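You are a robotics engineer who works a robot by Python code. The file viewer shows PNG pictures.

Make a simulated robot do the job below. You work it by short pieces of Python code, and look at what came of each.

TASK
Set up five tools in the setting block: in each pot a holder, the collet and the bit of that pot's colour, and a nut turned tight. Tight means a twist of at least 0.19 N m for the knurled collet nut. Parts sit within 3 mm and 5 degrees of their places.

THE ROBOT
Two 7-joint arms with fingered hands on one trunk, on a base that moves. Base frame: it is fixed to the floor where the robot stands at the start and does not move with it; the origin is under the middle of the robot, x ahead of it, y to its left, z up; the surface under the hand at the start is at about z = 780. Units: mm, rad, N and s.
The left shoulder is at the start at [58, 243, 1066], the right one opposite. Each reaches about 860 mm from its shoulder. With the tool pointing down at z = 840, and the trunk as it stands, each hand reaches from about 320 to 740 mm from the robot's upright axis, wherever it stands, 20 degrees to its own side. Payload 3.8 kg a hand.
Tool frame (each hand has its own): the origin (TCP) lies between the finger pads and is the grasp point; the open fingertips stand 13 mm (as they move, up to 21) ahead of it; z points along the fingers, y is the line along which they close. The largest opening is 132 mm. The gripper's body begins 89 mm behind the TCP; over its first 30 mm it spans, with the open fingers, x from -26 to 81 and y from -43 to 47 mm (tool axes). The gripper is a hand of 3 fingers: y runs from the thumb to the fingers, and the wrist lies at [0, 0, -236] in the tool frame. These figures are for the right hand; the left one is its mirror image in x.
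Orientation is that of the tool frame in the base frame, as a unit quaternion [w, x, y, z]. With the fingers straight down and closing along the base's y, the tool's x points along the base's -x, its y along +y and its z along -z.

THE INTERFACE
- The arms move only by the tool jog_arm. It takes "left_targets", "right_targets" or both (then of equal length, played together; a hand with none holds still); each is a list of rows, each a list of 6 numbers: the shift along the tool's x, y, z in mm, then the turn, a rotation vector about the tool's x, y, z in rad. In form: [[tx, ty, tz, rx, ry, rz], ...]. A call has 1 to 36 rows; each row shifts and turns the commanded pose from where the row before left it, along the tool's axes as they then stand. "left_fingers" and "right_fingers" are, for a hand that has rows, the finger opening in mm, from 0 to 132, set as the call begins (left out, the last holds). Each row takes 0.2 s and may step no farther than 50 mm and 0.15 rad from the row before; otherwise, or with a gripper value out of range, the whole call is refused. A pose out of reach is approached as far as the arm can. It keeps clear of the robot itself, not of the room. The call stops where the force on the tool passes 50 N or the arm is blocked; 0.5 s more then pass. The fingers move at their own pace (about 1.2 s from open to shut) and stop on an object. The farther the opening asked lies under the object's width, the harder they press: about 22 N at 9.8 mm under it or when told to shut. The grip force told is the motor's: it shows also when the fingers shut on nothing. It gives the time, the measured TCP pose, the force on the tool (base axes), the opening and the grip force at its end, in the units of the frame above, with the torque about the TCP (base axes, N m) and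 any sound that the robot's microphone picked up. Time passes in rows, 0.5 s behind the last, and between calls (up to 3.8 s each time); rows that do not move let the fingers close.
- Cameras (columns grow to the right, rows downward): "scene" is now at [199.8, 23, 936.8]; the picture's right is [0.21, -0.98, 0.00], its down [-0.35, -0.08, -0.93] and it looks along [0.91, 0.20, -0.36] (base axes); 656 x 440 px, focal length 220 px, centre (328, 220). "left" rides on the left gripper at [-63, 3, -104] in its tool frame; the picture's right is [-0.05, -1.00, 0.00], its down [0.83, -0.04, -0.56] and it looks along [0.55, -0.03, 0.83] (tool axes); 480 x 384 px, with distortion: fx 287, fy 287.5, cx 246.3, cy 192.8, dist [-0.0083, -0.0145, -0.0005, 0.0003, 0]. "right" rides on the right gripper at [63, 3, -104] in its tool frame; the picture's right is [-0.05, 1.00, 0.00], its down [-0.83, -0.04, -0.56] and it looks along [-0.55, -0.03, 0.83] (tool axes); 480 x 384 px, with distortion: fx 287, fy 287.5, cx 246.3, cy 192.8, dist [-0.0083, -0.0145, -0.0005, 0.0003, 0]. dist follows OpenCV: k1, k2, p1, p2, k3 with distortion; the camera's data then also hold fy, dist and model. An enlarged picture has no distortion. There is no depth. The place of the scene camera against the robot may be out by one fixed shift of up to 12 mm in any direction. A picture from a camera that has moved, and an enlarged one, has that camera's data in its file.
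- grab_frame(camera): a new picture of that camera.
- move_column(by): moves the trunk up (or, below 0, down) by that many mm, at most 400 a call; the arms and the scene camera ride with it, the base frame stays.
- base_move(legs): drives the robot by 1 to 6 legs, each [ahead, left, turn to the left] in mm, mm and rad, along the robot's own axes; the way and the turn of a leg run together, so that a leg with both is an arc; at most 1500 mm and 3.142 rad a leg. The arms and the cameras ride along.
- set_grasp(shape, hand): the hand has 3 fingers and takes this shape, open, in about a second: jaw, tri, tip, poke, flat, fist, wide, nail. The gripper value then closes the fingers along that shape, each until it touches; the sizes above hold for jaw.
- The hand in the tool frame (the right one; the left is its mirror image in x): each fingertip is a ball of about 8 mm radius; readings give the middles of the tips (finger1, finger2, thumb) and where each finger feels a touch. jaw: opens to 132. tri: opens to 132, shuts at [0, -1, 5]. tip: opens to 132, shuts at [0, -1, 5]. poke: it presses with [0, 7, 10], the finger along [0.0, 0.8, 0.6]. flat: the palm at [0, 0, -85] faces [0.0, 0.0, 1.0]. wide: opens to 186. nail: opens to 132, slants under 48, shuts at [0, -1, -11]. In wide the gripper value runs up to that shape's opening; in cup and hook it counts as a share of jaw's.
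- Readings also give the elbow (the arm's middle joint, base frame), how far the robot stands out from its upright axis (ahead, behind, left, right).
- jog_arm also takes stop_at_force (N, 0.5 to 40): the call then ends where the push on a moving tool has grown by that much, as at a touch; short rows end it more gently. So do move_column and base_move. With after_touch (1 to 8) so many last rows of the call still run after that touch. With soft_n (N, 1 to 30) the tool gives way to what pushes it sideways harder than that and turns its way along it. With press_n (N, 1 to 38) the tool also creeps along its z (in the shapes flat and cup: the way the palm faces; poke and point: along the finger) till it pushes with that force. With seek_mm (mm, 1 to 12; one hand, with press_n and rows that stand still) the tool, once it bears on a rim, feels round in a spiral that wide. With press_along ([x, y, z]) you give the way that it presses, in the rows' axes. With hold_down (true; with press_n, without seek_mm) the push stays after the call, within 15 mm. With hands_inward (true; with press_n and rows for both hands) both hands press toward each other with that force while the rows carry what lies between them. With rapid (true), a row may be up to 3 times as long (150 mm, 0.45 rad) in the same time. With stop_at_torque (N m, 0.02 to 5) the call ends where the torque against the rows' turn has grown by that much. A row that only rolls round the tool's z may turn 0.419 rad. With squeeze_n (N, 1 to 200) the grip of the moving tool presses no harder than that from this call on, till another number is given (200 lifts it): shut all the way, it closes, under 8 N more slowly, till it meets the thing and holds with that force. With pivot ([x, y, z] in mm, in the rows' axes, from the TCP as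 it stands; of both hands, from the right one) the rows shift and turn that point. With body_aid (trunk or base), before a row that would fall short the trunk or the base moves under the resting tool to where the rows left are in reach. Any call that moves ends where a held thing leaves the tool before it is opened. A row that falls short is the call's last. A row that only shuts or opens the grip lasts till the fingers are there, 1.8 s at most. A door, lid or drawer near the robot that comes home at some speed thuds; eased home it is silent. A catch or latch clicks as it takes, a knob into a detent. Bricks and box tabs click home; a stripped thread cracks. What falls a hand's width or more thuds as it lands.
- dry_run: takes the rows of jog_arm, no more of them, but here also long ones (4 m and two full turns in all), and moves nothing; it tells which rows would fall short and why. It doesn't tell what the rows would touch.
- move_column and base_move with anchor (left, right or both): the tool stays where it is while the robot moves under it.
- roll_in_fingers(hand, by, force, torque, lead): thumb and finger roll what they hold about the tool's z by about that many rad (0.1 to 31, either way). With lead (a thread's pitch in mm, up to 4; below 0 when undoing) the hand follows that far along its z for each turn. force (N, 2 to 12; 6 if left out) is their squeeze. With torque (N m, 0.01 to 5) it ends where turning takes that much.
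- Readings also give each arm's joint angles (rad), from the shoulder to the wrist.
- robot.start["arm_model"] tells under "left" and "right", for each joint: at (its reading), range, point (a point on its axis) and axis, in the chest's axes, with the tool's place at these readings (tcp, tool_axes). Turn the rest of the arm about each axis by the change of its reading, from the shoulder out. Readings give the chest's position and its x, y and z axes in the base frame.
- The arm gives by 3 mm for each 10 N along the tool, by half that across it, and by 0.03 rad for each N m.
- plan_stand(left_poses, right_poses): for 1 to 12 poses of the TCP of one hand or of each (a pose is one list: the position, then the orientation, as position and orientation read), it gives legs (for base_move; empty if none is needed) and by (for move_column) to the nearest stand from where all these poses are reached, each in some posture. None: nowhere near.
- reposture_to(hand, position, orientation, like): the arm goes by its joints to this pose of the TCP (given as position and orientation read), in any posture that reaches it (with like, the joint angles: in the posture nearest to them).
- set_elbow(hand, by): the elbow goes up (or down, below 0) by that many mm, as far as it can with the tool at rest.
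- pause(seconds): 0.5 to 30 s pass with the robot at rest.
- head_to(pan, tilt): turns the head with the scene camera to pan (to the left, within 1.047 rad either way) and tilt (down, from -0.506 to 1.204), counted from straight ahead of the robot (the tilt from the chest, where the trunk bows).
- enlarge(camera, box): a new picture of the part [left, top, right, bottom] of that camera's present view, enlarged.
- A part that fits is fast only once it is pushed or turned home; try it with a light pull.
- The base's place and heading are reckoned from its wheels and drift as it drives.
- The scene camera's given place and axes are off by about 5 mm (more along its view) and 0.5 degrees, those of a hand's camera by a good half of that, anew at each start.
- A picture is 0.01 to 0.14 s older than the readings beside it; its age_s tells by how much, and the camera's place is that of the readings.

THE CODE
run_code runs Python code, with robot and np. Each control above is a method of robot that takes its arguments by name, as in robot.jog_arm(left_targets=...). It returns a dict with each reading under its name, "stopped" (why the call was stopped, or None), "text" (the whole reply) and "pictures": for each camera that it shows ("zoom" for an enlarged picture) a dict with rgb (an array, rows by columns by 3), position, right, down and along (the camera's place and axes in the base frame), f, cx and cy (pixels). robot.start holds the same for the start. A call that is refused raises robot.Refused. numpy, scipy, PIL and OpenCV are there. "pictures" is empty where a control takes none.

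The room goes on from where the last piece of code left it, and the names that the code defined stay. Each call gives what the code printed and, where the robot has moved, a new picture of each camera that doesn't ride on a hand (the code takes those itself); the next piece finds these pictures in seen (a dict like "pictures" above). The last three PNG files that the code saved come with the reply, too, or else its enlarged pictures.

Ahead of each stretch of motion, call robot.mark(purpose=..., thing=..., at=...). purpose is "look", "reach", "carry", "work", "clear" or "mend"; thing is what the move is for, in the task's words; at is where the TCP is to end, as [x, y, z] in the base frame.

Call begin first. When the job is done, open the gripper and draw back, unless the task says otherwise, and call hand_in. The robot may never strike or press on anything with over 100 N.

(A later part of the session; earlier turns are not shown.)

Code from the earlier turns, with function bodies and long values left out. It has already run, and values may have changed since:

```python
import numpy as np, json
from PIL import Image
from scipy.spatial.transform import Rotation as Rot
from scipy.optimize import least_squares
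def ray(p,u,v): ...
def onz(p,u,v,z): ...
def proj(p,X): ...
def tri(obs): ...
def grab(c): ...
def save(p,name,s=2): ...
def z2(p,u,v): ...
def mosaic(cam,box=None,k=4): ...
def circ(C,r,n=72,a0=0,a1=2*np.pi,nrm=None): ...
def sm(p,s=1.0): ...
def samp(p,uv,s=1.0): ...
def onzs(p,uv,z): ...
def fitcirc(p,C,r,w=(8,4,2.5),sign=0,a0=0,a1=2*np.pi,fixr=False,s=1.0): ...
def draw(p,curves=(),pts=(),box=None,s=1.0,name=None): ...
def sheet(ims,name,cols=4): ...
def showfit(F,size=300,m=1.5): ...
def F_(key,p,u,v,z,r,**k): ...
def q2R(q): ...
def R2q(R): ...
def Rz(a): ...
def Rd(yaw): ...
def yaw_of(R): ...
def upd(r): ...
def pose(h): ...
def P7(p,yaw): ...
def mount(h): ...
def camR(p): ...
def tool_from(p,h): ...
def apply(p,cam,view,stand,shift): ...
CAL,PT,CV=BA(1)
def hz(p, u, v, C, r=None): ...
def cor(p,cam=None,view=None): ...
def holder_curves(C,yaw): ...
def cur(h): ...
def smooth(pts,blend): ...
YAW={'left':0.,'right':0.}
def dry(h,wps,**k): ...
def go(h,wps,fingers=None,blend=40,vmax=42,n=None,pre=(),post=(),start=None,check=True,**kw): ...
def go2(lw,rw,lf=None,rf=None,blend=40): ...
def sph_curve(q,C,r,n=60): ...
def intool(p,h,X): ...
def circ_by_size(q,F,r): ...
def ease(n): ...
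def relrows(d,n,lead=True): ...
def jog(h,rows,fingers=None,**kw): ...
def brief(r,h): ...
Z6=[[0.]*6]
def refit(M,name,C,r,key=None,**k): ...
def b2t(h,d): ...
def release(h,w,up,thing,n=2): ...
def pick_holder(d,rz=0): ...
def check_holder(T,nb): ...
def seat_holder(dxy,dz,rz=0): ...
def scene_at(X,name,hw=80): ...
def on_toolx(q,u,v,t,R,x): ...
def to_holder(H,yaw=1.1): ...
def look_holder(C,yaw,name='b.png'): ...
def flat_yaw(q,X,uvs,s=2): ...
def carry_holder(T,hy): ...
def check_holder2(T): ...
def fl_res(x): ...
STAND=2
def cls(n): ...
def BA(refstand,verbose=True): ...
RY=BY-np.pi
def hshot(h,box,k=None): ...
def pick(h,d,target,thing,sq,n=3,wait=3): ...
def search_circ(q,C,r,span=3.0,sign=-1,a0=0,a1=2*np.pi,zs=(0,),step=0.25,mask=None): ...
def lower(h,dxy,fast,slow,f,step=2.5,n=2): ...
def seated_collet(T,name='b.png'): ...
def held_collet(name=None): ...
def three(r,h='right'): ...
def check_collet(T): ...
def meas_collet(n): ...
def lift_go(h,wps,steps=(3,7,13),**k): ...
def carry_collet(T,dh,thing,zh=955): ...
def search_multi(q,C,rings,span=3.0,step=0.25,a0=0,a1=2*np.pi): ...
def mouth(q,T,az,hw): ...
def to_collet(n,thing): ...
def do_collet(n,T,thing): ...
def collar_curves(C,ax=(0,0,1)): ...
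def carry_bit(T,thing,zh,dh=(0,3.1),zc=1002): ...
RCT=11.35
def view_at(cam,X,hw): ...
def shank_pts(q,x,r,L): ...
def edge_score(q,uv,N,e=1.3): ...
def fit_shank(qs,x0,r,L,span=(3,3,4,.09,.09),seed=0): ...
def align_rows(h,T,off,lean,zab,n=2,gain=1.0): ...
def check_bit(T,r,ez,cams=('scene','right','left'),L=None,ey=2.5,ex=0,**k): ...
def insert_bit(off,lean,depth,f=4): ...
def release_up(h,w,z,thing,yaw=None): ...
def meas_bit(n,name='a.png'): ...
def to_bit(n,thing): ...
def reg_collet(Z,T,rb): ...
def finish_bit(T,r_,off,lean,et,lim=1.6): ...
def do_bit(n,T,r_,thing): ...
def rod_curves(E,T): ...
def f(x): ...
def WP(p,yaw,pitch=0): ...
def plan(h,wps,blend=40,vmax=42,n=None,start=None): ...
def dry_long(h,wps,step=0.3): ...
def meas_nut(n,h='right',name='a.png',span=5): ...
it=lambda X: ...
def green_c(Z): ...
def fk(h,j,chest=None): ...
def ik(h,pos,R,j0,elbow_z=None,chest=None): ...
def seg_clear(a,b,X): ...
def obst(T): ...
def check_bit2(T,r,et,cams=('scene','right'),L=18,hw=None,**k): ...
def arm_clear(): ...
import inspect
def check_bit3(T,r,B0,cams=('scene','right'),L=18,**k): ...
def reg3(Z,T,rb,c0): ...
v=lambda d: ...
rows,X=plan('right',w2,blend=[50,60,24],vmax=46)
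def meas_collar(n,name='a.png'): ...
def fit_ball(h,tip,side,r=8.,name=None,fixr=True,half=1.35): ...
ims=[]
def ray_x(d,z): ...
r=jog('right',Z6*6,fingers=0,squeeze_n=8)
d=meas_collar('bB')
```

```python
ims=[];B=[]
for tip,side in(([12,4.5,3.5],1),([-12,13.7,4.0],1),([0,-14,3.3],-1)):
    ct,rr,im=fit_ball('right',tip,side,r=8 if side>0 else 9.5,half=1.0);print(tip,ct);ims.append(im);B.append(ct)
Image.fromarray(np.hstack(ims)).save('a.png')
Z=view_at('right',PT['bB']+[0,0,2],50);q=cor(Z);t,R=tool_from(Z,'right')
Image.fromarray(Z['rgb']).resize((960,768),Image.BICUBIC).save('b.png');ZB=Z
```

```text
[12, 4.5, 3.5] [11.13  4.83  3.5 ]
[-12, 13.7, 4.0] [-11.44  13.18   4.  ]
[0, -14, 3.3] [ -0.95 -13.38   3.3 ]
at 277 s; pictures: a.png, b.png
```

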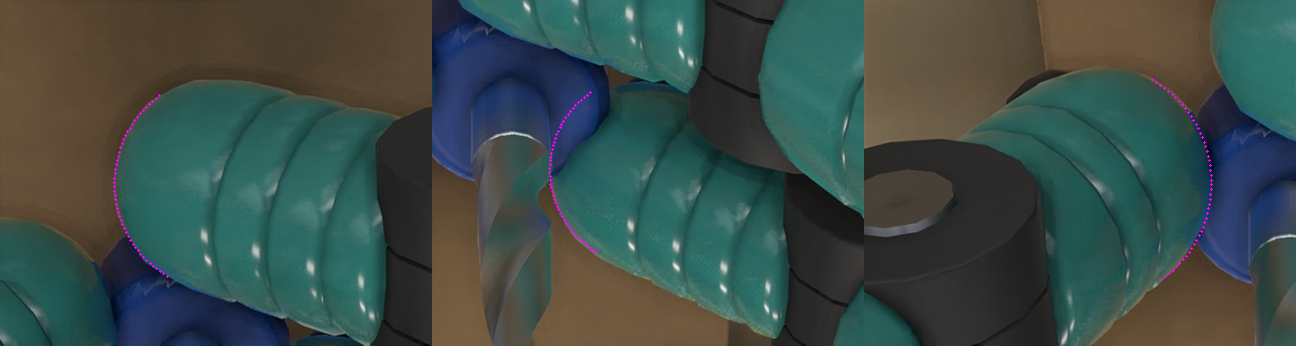

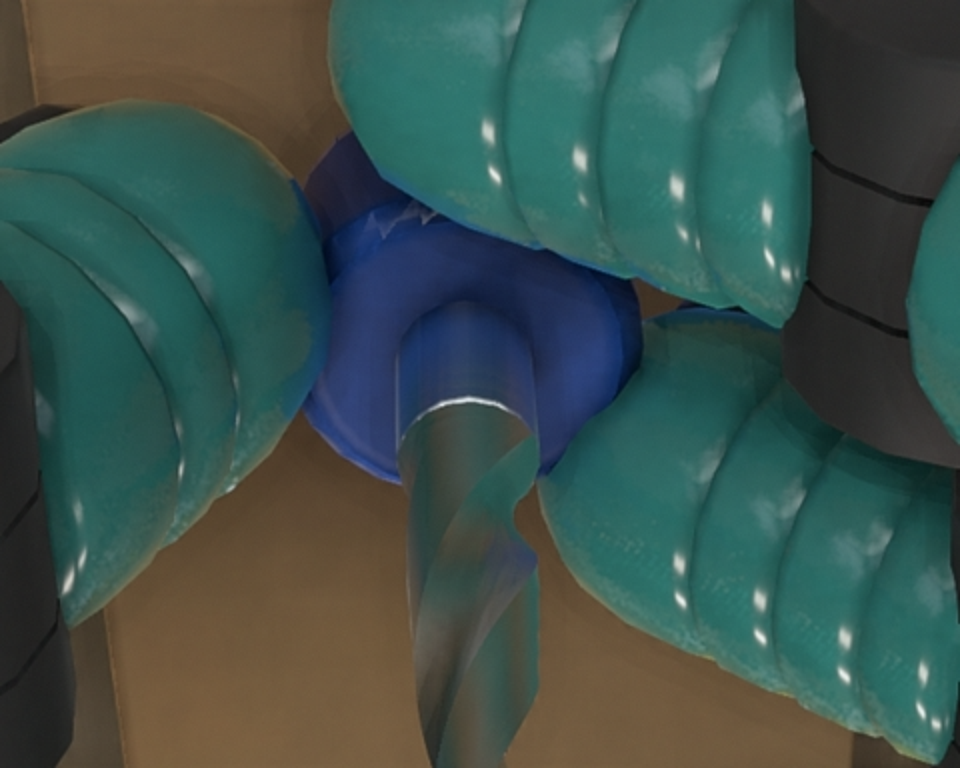

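```python
q=cor(ZB);t,R=tool_from(ZB,'right')
ims=[]
for z in(-3,-0.7,1.5):
    X=onz(q,[467/2,350/2],(t+R@np.array([0,0,z]))[2]);print(z,R.T@(X-t))
X=onz(q,[467/2,350/2],(t+R@np.array([0,0,-.7]))[2])
draw(q,collar_curves(X)+[circ(X,3,30)],s=2,name='a.png')
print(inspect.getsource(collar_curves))
```

```text
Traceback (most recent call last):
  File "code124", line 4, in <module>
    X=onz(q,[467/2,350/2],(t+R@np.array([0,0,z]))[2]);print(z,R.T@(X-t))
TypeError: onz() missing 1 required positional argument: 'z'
at 277 s; pictures: none, as the robot has not moved
```

```python
for z in(-3,-0.7,1.5):
    X=onz(q,467/2,350/2,(t+R@np.array([0,0,z]))[2]);print(z,R.T@(X-t))
X=onz(q,467/2,350/2,(t+R@np.array([0,0,-.7]))[2])
draw(q,collar_curves(X)+[circ(X,3,30)],s=2,name='a.png')
```

```text
-3 [-0.22  2.15 -3.  ]
-0.7 [-1.62  2.16 -0.71]
1.5 [-2.96  2.17  1.48]
at 277 s; pictures: a.png
```

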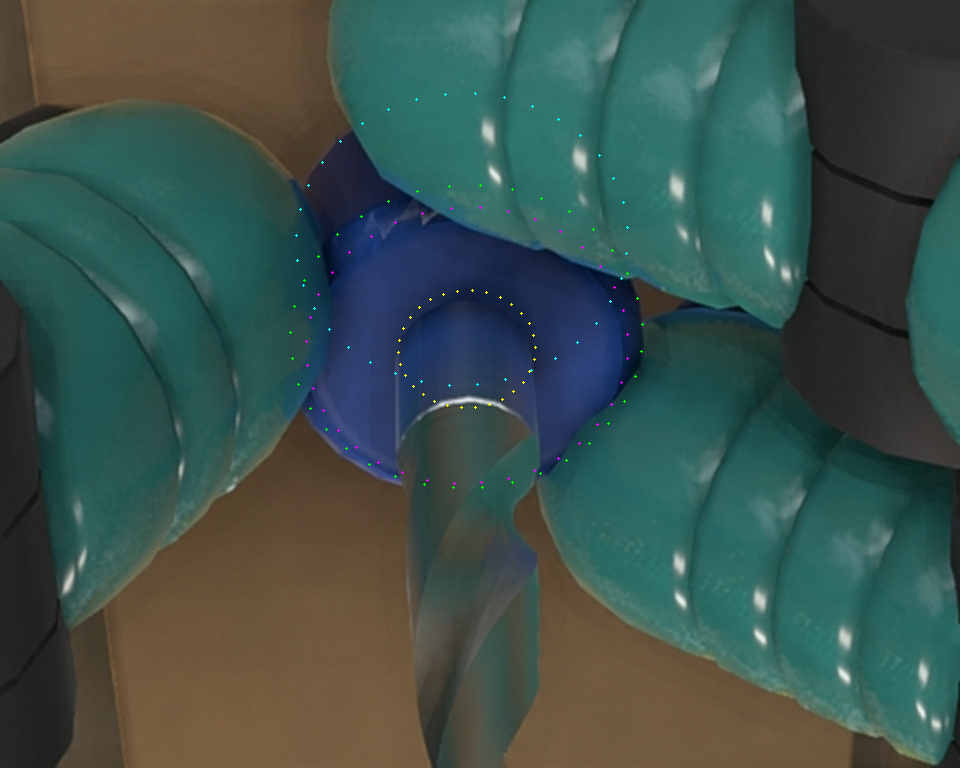

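```python
p,R=pose('right');robot.mark(purpose='mend',thing='blue bit',at=(p+R@np.array([-1.9,0,2.0])).tolist())
r=jog('right',Z6+[[-1.9,0,2.0,0,0,0]],fingers=22)
d=meas_collar('bB');print(ray_x(d,-0.8),pose('right')[0],tool_from(grab('right'),'right')[0])
```

```text
right t 278.7 pos [ 455.1 -278.7  830.7] yaw -3.031 lean [0.008, 0.002] F [0.1, -0.3, 0.1] M [0.0, 0.02, 0.03] w 22.8 gf 0.1 stopped None
collar top [ 455.85 -278.33  833.5 ] score 0.92 err 0.31 in tool [ 1.03  2.68 -2.77] [(0.66, -9.0), (0.72, -7.5), (0.81, -6.0), (0.88, -4.5), (0.91, -3.0), (0.92, -1.5), (0.92, 0.0), (0.9, 1.5), (0.87, 3.0), (0.83, 4.5), (0.79, 6.0), (0.77, 7.5), (0.74, 9.0)]
[-0.18  2.67 -0.8 ] [ 455.1 -278.7  830.7] [ 454.54 -275.78  830.72]
at 279 s; pictures: scene, a.png, b.png
```

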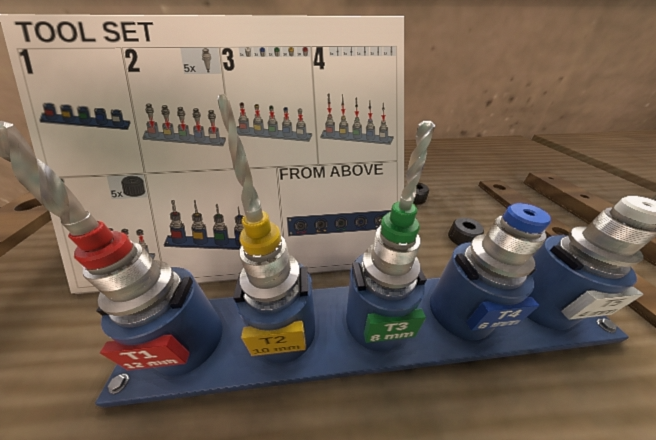

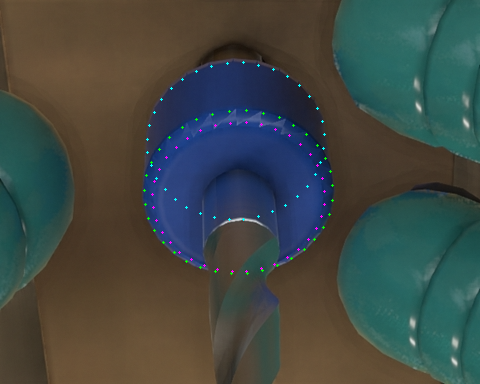

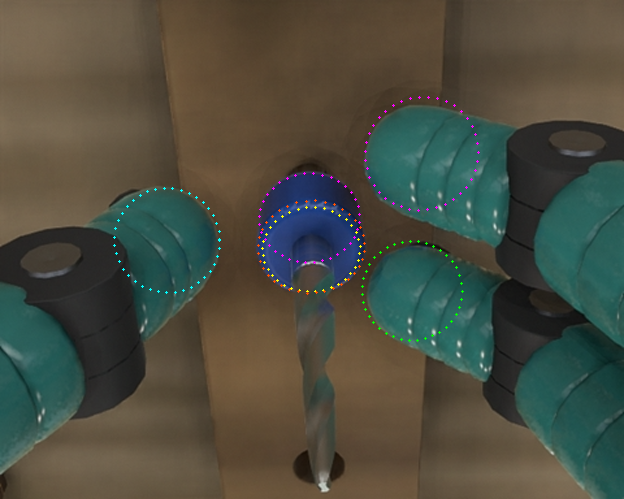

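```python
p,R=pose('right');robot.mark(purpose='reach',thing='blue bit',at=(p+R@np.array([.6,0,0])).tolist())
r=jog('right',[[.6,.2,0,0,0,0]]+Z6*4,fingers=0,squeeze_n=8);print(r['right_fingertips'],three(r))
Z=view_at('right',PT['bB']+[0,0,2],70);Image.fromarray(Z['rgb']).resize((960,768),Image.BICUBIC).save('b.png')
```

```text
right t 280.7 pos [ 456.  -278.3  831.3] yaw -3.029 lean [0.006, 0.004] F [0.1, 0.0, -0.2] M [0.0, 0.0, 0.02] w 8.8 gf 5.8 stopped None
   | right_touch: [[6.7, 3.7, 4.3], [-7.5, 7.2, 5.0], [-0.7, -7.7, 3.8]]
[[12.0, 8.1, 4.1], [-12.2, 12.3, 4.6], [0.2, -13.8, 4.3]] True
at 281 s; pictures: scene, b.png
```

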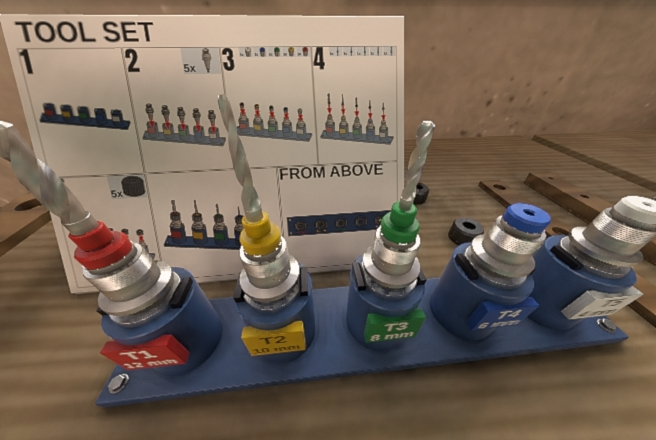

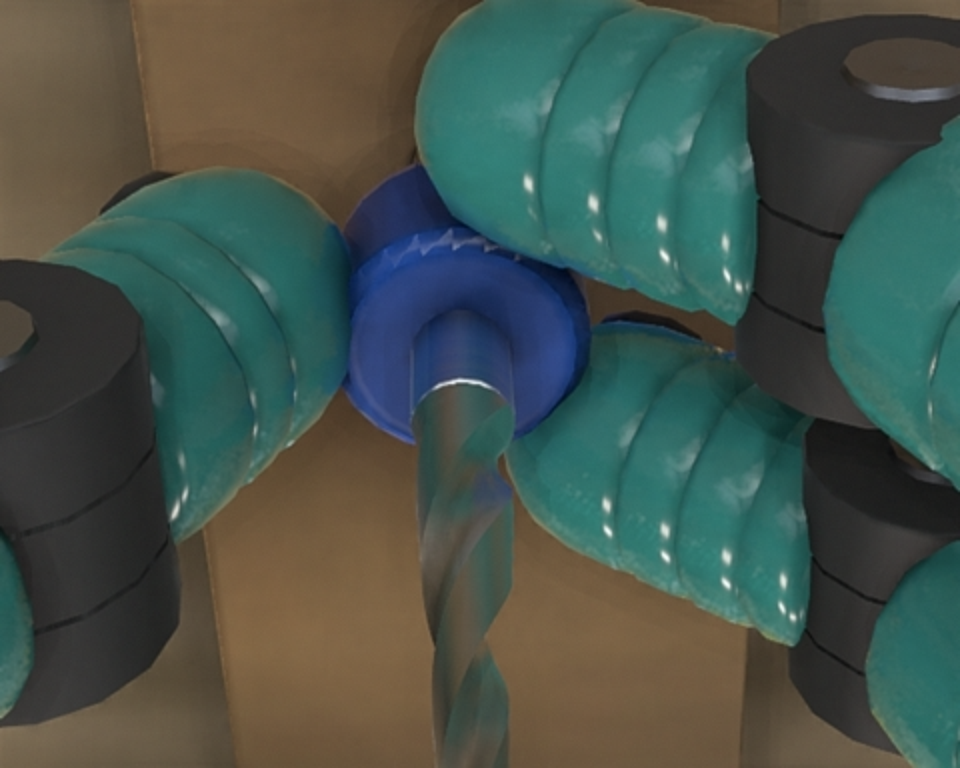

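```python
r=carry_bit('C4','blue bit',982,dh=(-0.5,1.5));print(r['right_fingertips'],three(r))
if r['stopped'] is None:
    t,R=cur('right');off,lean,et=check_bit3('C4',3,t+R@np.array([-1,1.5,44.5]),L=16,span=(4,4,5,.12,.12))
Image.fromarray(grab('right')['rgb']).resize((960,768)).save('b.png')
```

```text
right t 284.6 pos [380.2  50.8 981.9] yaw -3.027 lean [-0.002, -0.0] F [0.1, 0.6, -0.4] M [0.02, 0.0, 0.0] w 7.3 gf 5.8 stopped None
   | right_touch: [[6.1, 5.1, 4.8], [-7.1, 6.3, 5.6], [-1.1, -5.4, 4.1]]
[[12.4, 6.9, 5.3], [-12.8, 10.8, 5.0], [-0.4, -13.3, 3.9]] True
reg [([1.2, -0.7], 0.96), ([1.1, 1.6], 0.64)]
end - hole [0.03 0.64 5.31] lean [-0.059, 0.038] score 0.78 [56, 32] err 0.29 end in tool [-1.36  1.78 45.73]
at 285 s; pictures: scene, fit.png, b.png
```

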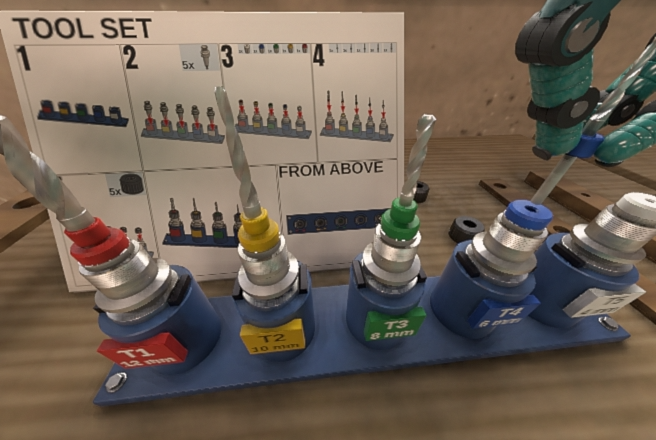

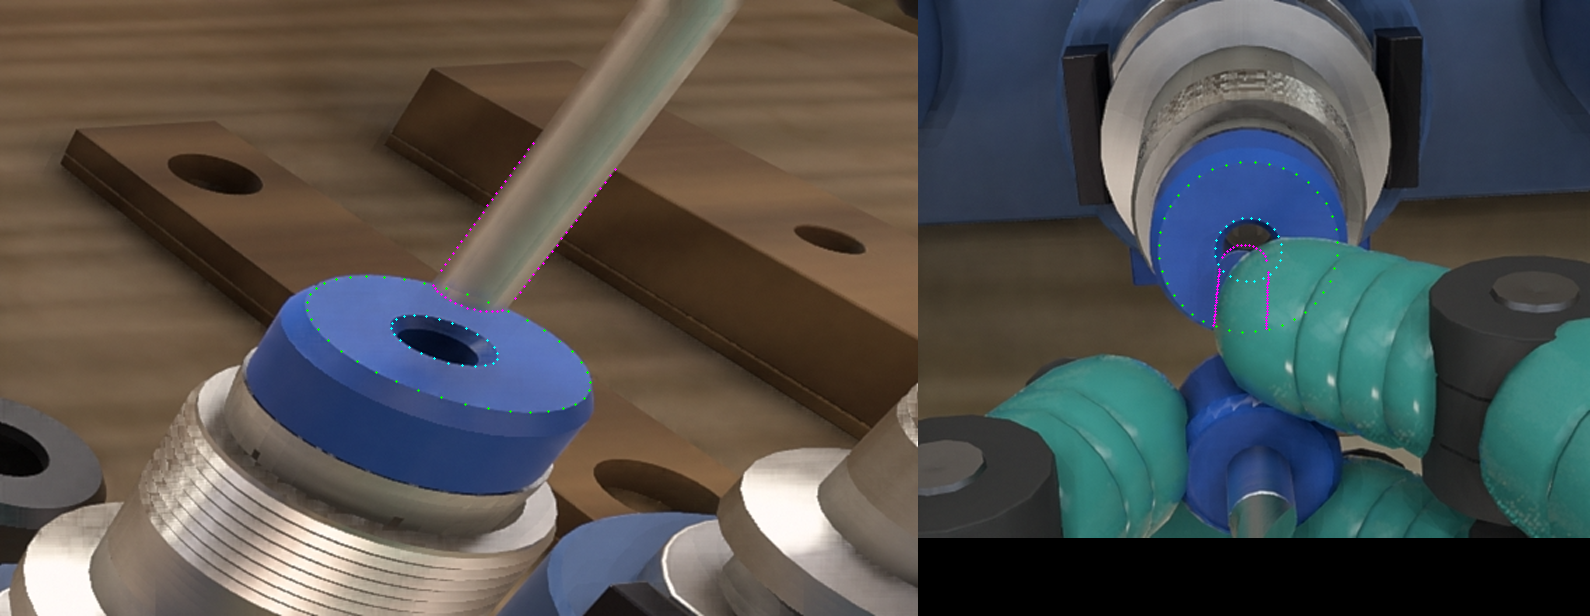

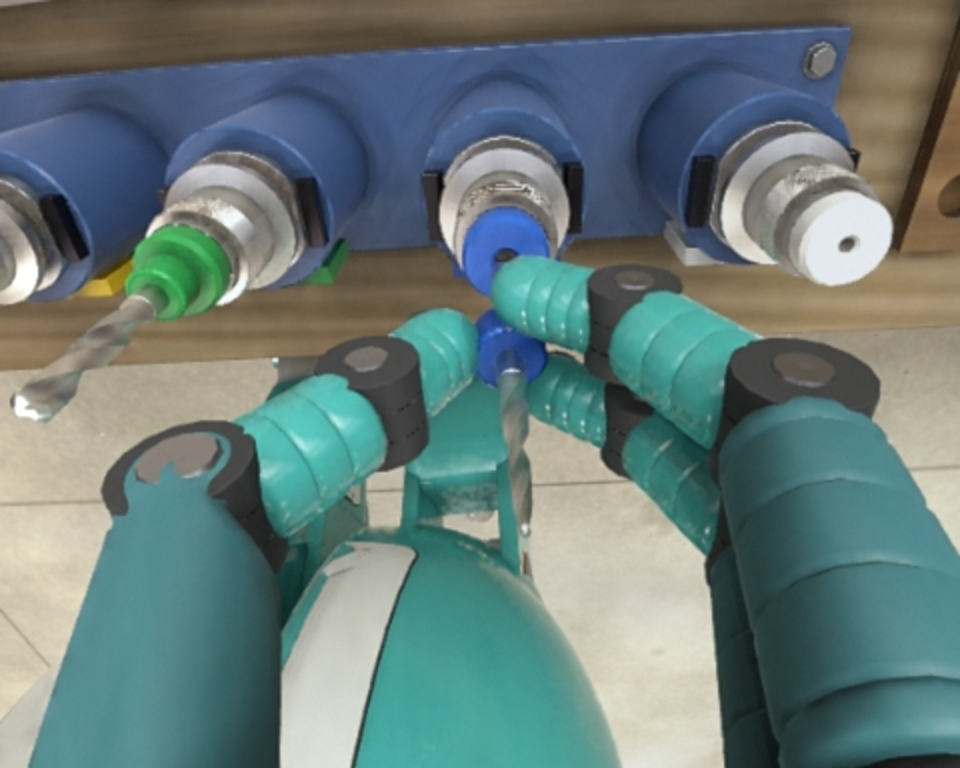

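```python
t,R=cur('right')
Za=view_at('right',PT['C4']-[0,0,4],44);Zb=view_at('right',t+R@np.array([-1,1.5,-1]),40);Zc=view_at('right',t+R@np.array([-1,1.5,-44]),40)
Zs=view_at('scene',PT['C4']+[0,0,26],100)
Image.fromarray(np.hstack([Za['rgb'],Zb['rgb'],Zc['rgb']])).save('a.png')
Image.fromarray(Zs['rgb']).resize((1312,880),Image.BICUBIC).save('b.png')
Zl=view_at('left',PT['C4']+[0,0,20],40);Image.fromarray(Zl['rgb']).resize((960,768),Image.BICUBIC).save('c.png')
```

```text
at 285 s; pictures: a.png, b.png, c.png
```

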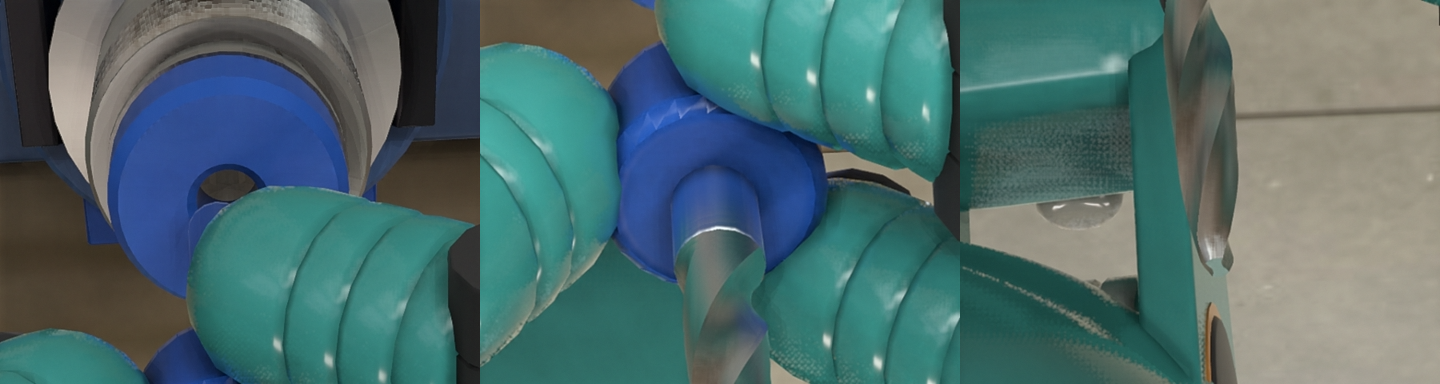

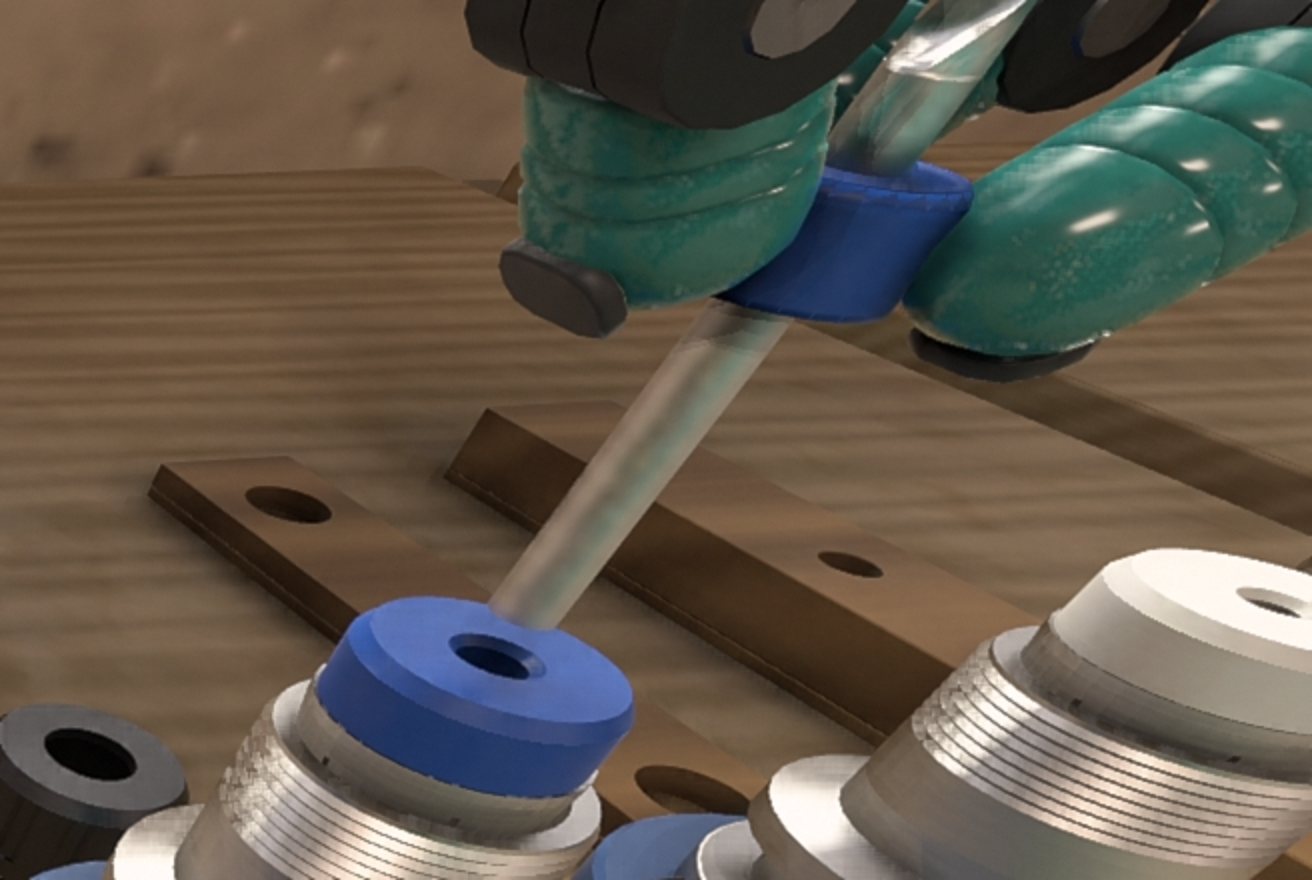

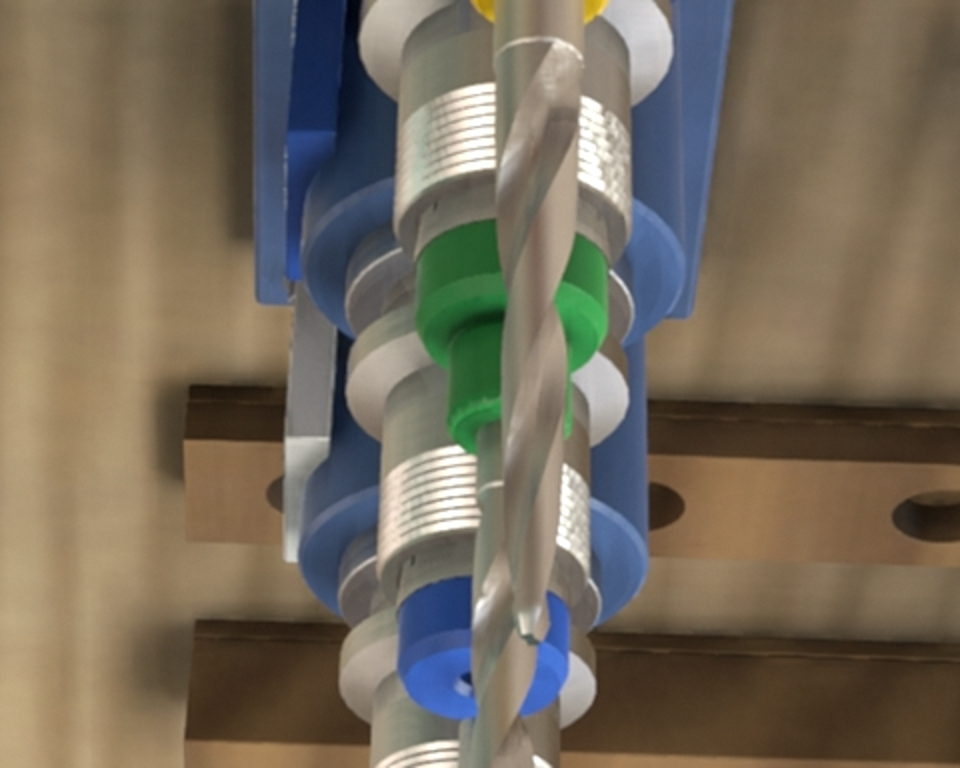

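```python
def reg_hand(Z,T,rb,c0=(0,0,0)):
    q=cor(Z);C=PT[T];o=q['position'];y=YAW['right']+np.pi;best=[];v=(C-o);v/=np.linalg.norm(v)
    rings=[(RCT,0,0),(12.45,-1.6,0),(12.45,-9.5,0),(rb+1.25,0,0)]
    c,_=search_multi(q,C+c0,rings,span=4,step=.25,a0=y-1.3,a1=y+2.0)
    for d in np.arange(-6,6.1,1.5):
        C1,s=search_multi(q,c+v*d,rings,span=.8,step=.1,a0=y-1.3,a1=y+2.0);best.append((s,d,C1))
    print([(round(float(b[0]),2),float(b[1])) for b in best])
    s,d,C1=max(best,key=lambda b:b[0]);return C1-C
dh=reg_hand(Za,'C4',3);print(dh)
def shifted(Z,dh,Z0=None):
    q=cor(Z);q['position']=q['position']-dh;return q
def same_pose(Z,Z0):
    # the arm rests: give Z the tool pose of Z0
    t,R=tool_from(Z,'right');t0,R0=tool_from(Z0,'right');Q=R0@R.T;Y=dict(Z)
    Y['position']=t0+Q@(np.array(Z['position'])-t)
    for k in('right','down','along'):Y[k]=Q@np.array(Z[k])
    return Y
qa=shifted(Za,dh);qb=shifted(same_pose(Zb,Za),dh);qc=shifted(same_pose(Zc,Za),dh)
qs_=reg_collet(view_at('scene',PT['C4']+[0,0,16],70),'C4',3)
xs,s,n,e=fit_shank([qs_],[*(PT['C4']+[0,.6,5.3]),0,0],3,30,span=(1.5,1.5,2,.06,.06));print(xs[:3]-PT['C4'],xs[3:],s,n,e)
Es,Ns=shank_pts(qs_,xs,3,30)
def axis(x):a=np.array([x[3],x[4],1.]);return a/np.linalg.norm(a)
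def dcurve(q,P,pts):
    uv=proj(q,P);return [np.linalg.norm(uv-p,axis=1).min() for p in pts]
def res(x):
    a=axis(x);B=x[:3];o=[*(((shank_pts(qs_,x,3,30)[0]-Es)*Ns).sum(1)*.3)]
    u=shank_pts(qa,x,3,8)[0]
    o+=dcurve(qa,circ(B+a*.2,2.9,720,nrm=a),[(215,202),(198,209),(190,222)])
    o+=list(proj(qb,B+a*x[5])[0]-[237,197])
    o+=list((proj(qc,B+a*(x[5]+46.3))[0]-[254,264])*[.7,.3])
    o+=[(x[5]-45.6)*3];return np.array(o)
so=least_squares(res,[*xs[:3],0,0,45.6],x_scale=[1,1,1,.03,.03,1]);x=so.x;print(x[:3]-PT['C4'],x[3:].round(3).tolist(),so.fun[-8:].round(1))
a=axis(x);B=x[:3]
ims=[draw(qa,[shank_pts(qa,x,3,8)[0],circ(PT['C4'],RCT,40),circ(PT['C4'],4.25,24),circ(PT['C4']-[0,0,9.5],12.45,40)],s=1.2),draw(qb,collar_curves(B+a*x[5],a)+[circ(B+a*x[5],3,24,nrm=a)],s=1.2),draw(qc,[circ(B+a*(x[5]+44),3,24,nrm=a)],pts=[B+a*(x[5]+46.3)],s=1.2)]
Image.fromarray(np.hstack(ims)).save('a.png');draw(qs_,[shank_pts(qs_,x,3,30)[0],circ(PT['C4'],RCT,40),circ(PT['C4'],4.25,24)],s=1.5,name='b.png')
```

```text
[(0.83, -6.0), (0.85, -4.5), (0.86, -3.0), (0.85, -1.5), (0.83, 0.0), (0.76, 1.5), (0.69, 3.0), (0.62, 4.5), (0.57, 6.0)]
[2.07 1.7  2.78]
[0.59 0.08 4.64] [ 0.   -0.04] 0.9739669561386108 [59] 0.17286983298580652
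[-0.41  1.    5.45] [-0.003, -0.023, 46.016] [ 1.5  0.1  0.7 -3.  -0.7  1.3  0.4  1.2]
at 285 s; pictures: a.png, b.png
```

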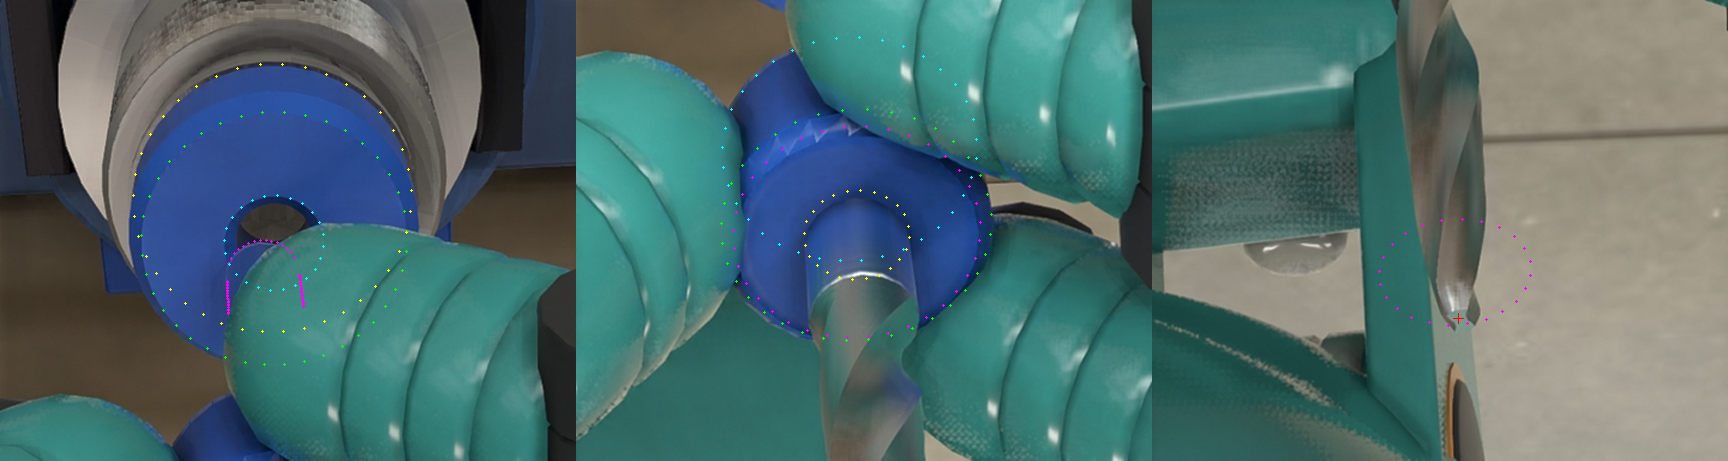

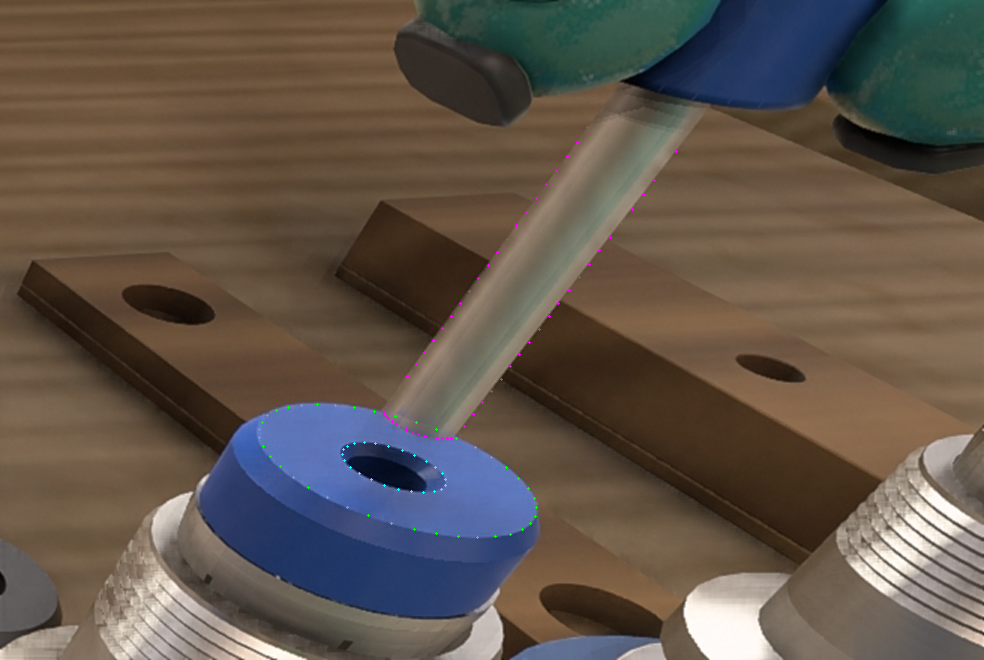

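```python
off=x[:3]-PT['C4'];lean=x[3:5]
def align2(h,off,lean,zab,L=45.,n=2):
    # rows from measured offsets only: turn about the shank's end, shift it over the hole
    t,R=cur(h);E=t+R@np.array([-1,1.5,L]);e=R.T@(E-t)
    rv=np.cross([lean[0],lean[1],1],[0,0,1.]);Rn=Rot.from_rotvec(rv).as_matrix()@R
    tn=E+[-off[0],-off[1],zab-off[2]]-Rn@e
    rows=[];p,Q=t,R
    for u in np.cumsum(ease(n)):
        Qn=Rot.from_rotvec(rv*u).as_matrix()@R;pn=t+(tn-t)*u
        rows.append(np.r_[Q.T@(pn-p),Rot.from_matrix(Q.T@Qn).as_rotvec()].tolist());p,Q=pn,Qn
    return rows
rows=align2('right',off,lean,2.0);print(np.round(rows,3))
r=jog('right',rows)
qs_=reg_collet(view_at('scene',PT['C4']+[0,0,16],70),'C4',3)
xs,s,n,e=fit_shank([qs_],[*(PT['C4']+[0,0,2]),0,0],2.85,30,span=(1.5,1.5,2,.06,.06));print(xs[:3]-PT['C4'],xs[3:],s,n,e)
draw(qs_,[shank_pts(qs_,np.r_[PT['C4']+[0,0,2],0,0],2.85,30)[0],circ(PT['C4'],RCT,40),circ(PT['C4'],4.25,24)],s=1.5,name='b.png')
Za=view_at('right',PT['C4']-[0,0,2],40);dh=reg_hand(Za,'C4',3);qa=shifted(Za,dh)
draw(qa,[shank_pts(qa,np.r_[PT['C4']+[0,0,2],0,0],2.85,8)[0],circ(PT['C4'],RCT,40),circ(PT['C4'],4.25,24)],s=2,name='a.png')
```

```text
[[ 0.33  0.01  2.13 -0.01 -0.    0.  ]
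 [ 0.22 -0.01  1.37 -0.01 -0.    0.  ]]
right t 285.4 pos [380.4  50.6 978.4] yaw -3.023 lean [-0.001, -0.022] F [0.2, -1.5, 0.2] M [0.02, 0.02, -0.03] w 7.4 gf 5.5 stopped None
   | right_touch: [[6.1, 3.6, 5.0], [-7.3, 7.2, 5.1], [-0.9, -7.0, 3.9]]
[-4.64  5.6   6.31] [-0.04  0.07] 0.9674845933914185 [56] 0.18359075640662526
[(0.74, -6.0), (0.8, -4.5), (0.83, -3.0), (0.84, -1.5), (0.84, 0.0), (0.83, 1.5), (0.78, 3.0), (0.7, 4.5), (0.63, 6.0)]
at 285 s; pictures: scene, b.png, a.png
```

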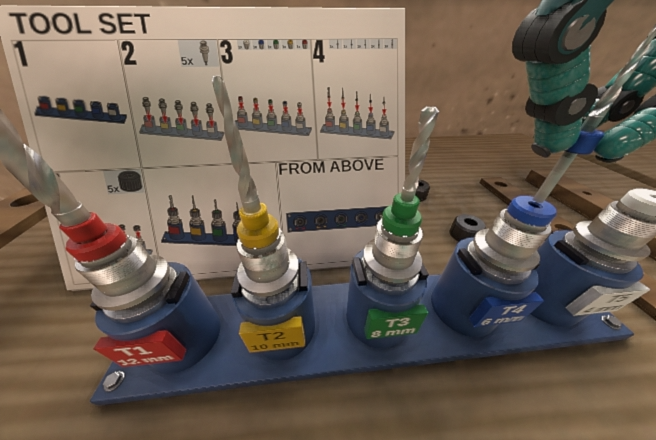

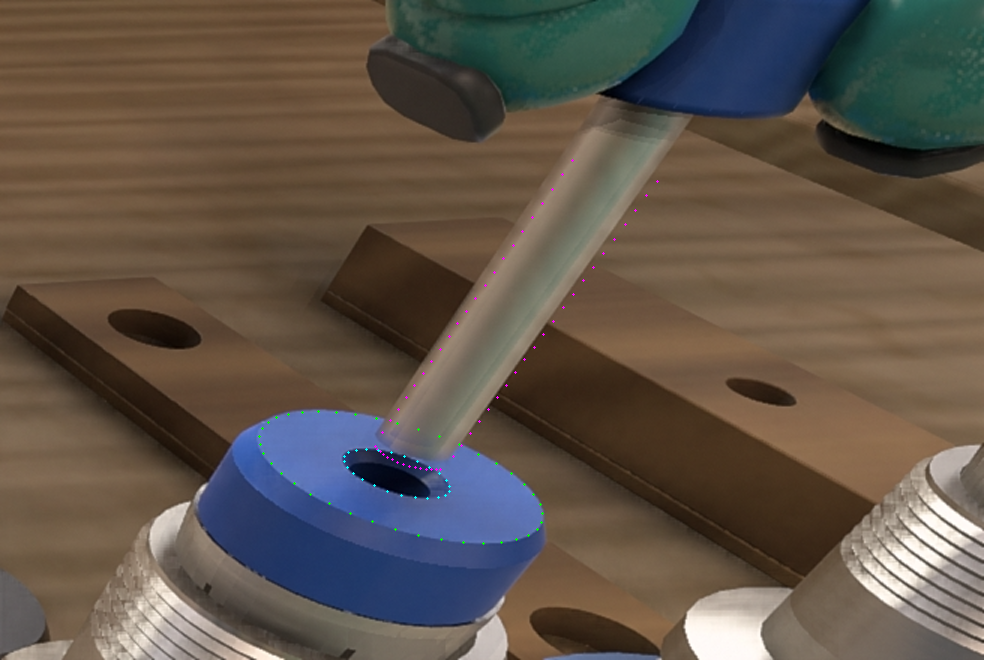

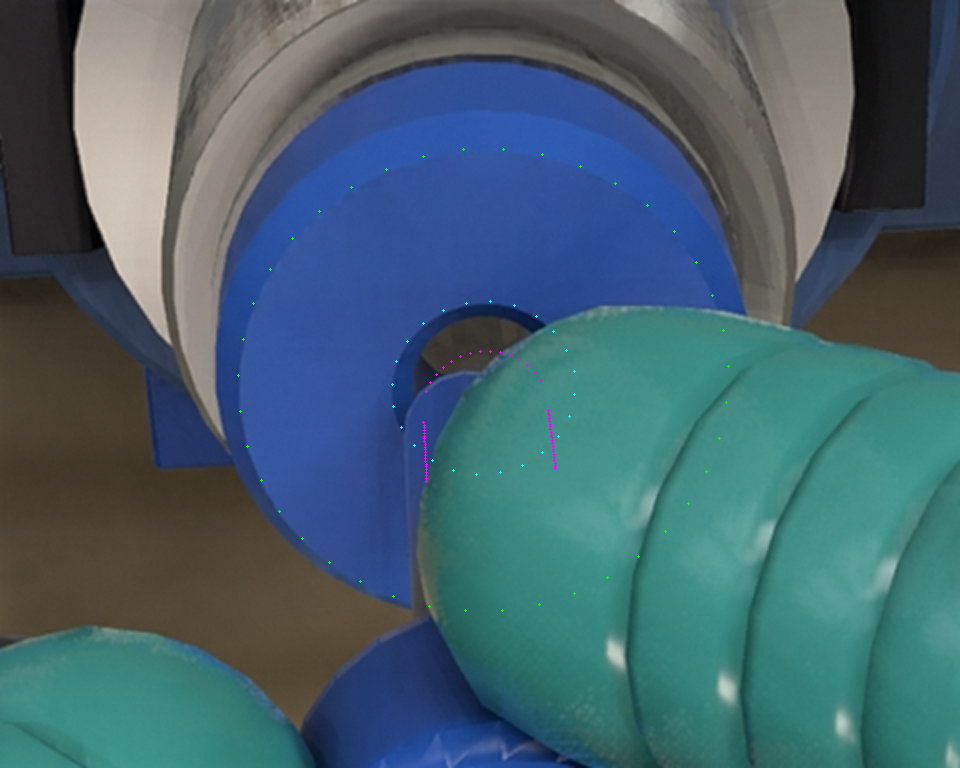

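```python
p,_=pose('right');robot.mark(purpose='carry',thing='blue bit',at=[float(p[0]+.4),float(p[1]-.85),944.])
r=insert_bit(np.array([-.4,.85,3.35]),[0,0],31.5,f=3);print(r['right_fingertips'])
scene_at(PT['C4']+[0,0,10],'a.png',70)
```

```text
right t 288.1 pos [381.1  49.  942.6] yaw -3.023 lean [-0.001, -0.022] F [-0.3, 1.1, -0.5] M [-0.01, 0.03, -0.04] w 7.4 gf 6.2 stopped None
   | right_touch: [[6.0, 4.1, 4.5], [-6.2, 6.3, 5.1], [-0.2, -7.0, 3.4]]
[[12.4, 6.9, 5.3], [-12.8, 10.8, 5.0], [-0.4, -13.3, 3.9]]
at 288 s; pictures: scene, a.png
```

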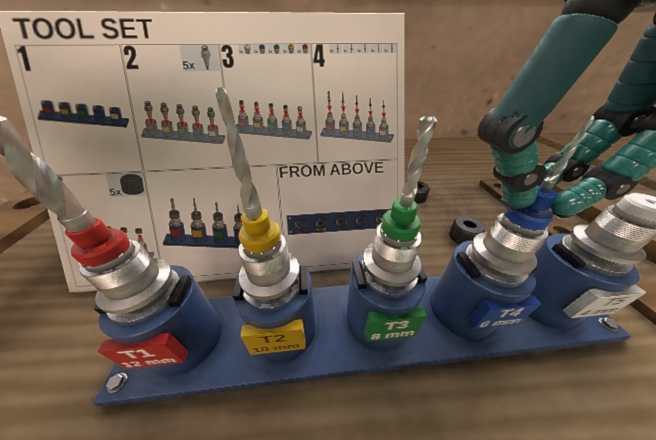

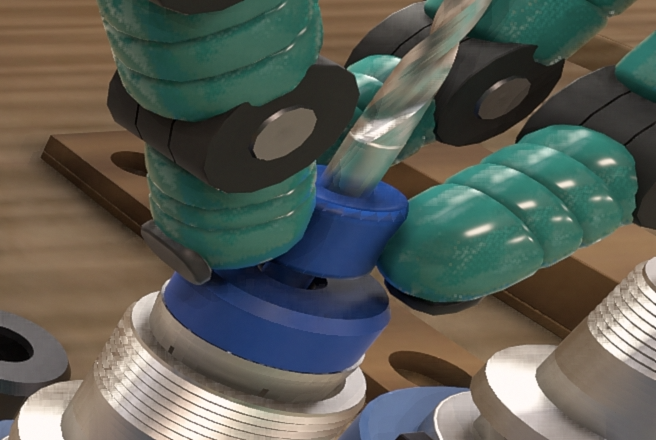

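```python
r=release_up('right',32,1012,'blue bit')
def to_bit2(n,thing):
    G=PT[n]-Rd(RY)@np.array([0,2.5,0])+[0.6,0.3,0];p0,_=pose('right')
    robot.mark(purpose='reach',thing=thing,at=[G[0],G[1],831])
    wps=[[420,-70,1005,RY],[G[0],G[1],935,RY],[G[0],G[1],848,RY]]
    go('right',wps,blend=[60,30],vmax=46,fingers=32)
    return meas_bit(n)
scene_at(PT['C4']+[0,0,10],'c.png',70)
d=to_bit2('bW','white bit')
Image.fromarray(grab('right')['rgb']).resize((960,768)).save('b.png')
```

```text
right t 290.4 pos [ 380.8   49.6 1011.9] yaw -3.029 lean [0.0, -0.008] F [0.5, -0.6, 0.1] M [0.0, -0.03, -0.02] w 32.6 gf 0.2 stopped None
right t 293.3 pos [ 523.1 -268.4  845.2] yaw -3.027 lean [0.002, 0.002] F [-0.1, 0.7, 0.3] M [0.0, 0.01, -0.02] w 32.3 gf 0.1 stopped None
collar top [ 523.08 -270.38  833.5 ] [1.9  0.89 0.  ] score 0.93 err 0.26 in tool [ 1.17  3.98 12.32]
at 293 s; pictures: scene, c.png, a.png, b.png
```

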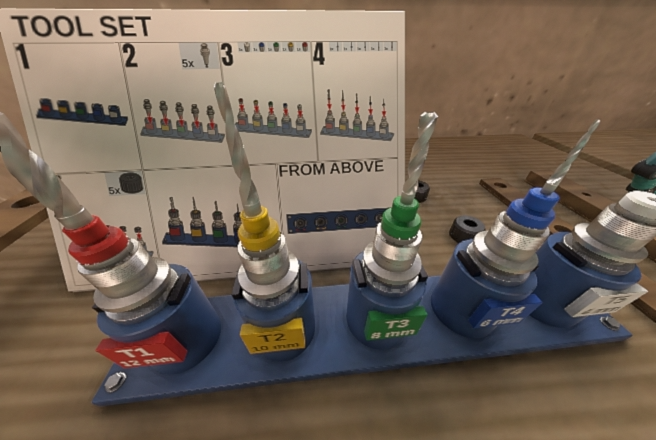

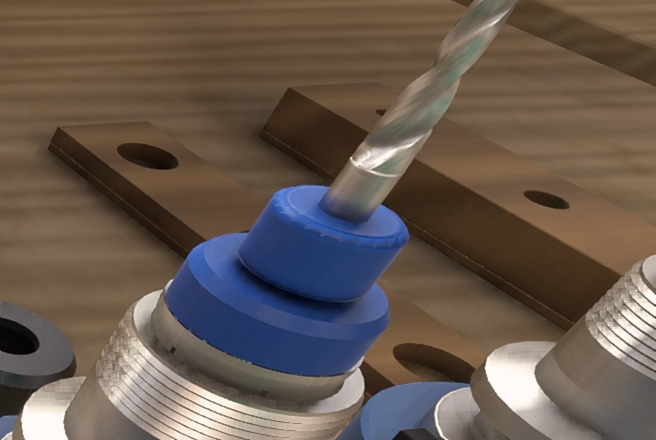

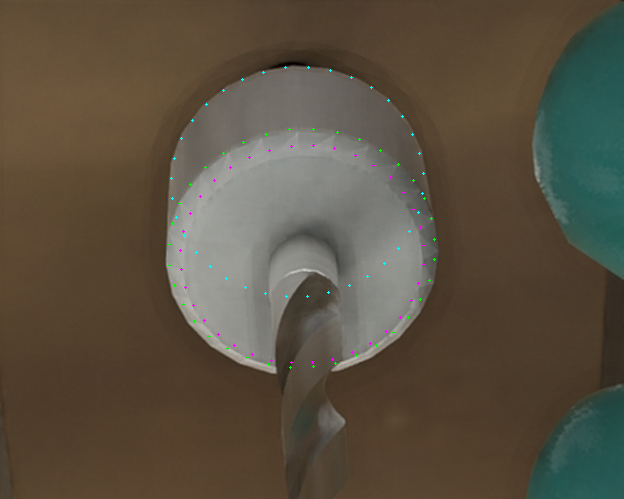

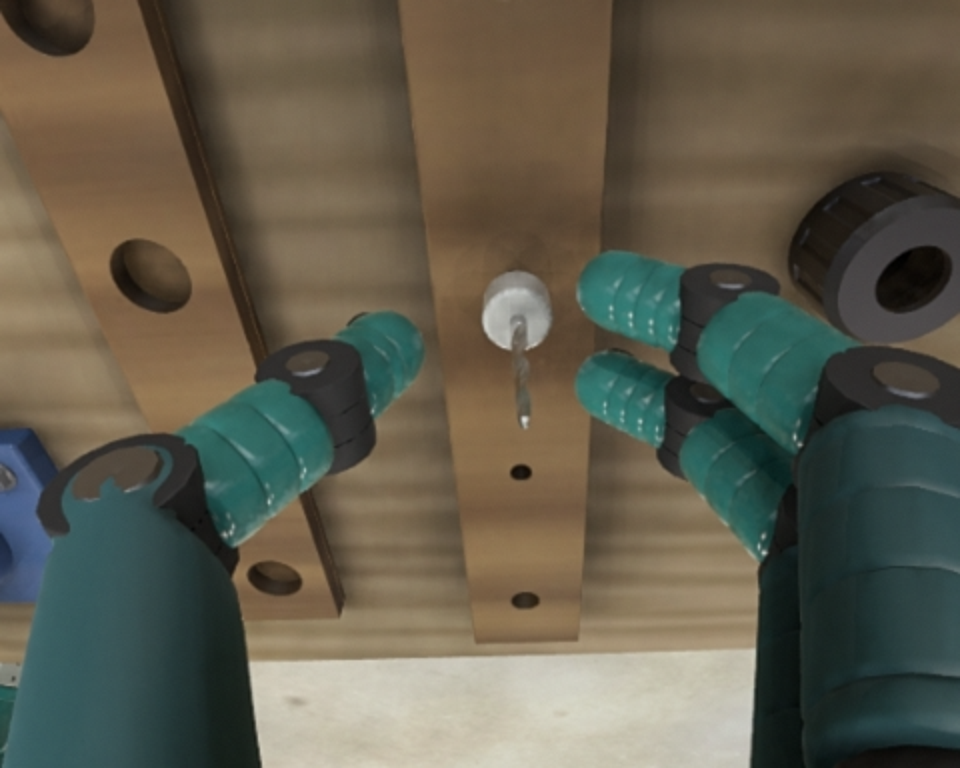

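```python
p,R=pose('right');s=np.array(d)-np.array([1.1,2.4,-2.1])
robot.mark(purpose='reach',thing='white bit',at=(p+R@s).tolist())
r=jog('right',relrows(s,2))
d=meas_collar('bW');print(ray_x(d,-0.8),pose('right')[0],tool_from(grab('right'),'right')[0])
```

```text
right t 294.1 pos [ 521.9 -269.9  831.2] yaw -3.027 lean [-0.0, 0.002] F [-0.8, 0.3, -0.4] M [0.01, 0.0, 0.0] w 32.3 gf 0.1 stopped None
collar top [ 521.9  -271.63  833.5 ] score 0.96 err 0.30 in tool [ 1.09  3.12 -2.2 ] [(0.72, -9.0), (0.81, -7.5), (0.93, -6.0), (0.98, -4.5), (0.98, -3.0), (0.97, -1.5), (0.95, 0.0), (0.9, 1.5), (0.87, 3.0), (0.84, 4.5), (0.82, 6.0), (0.79, 7.5), (0.76, 9.0)]
[ 0.24  3.12 -0.8 ] [ 521.9 -269.9  831.2] [ 520.46 -268.65  831.3 ]
at 294 s; pictures: scene, a.png, b.png
```

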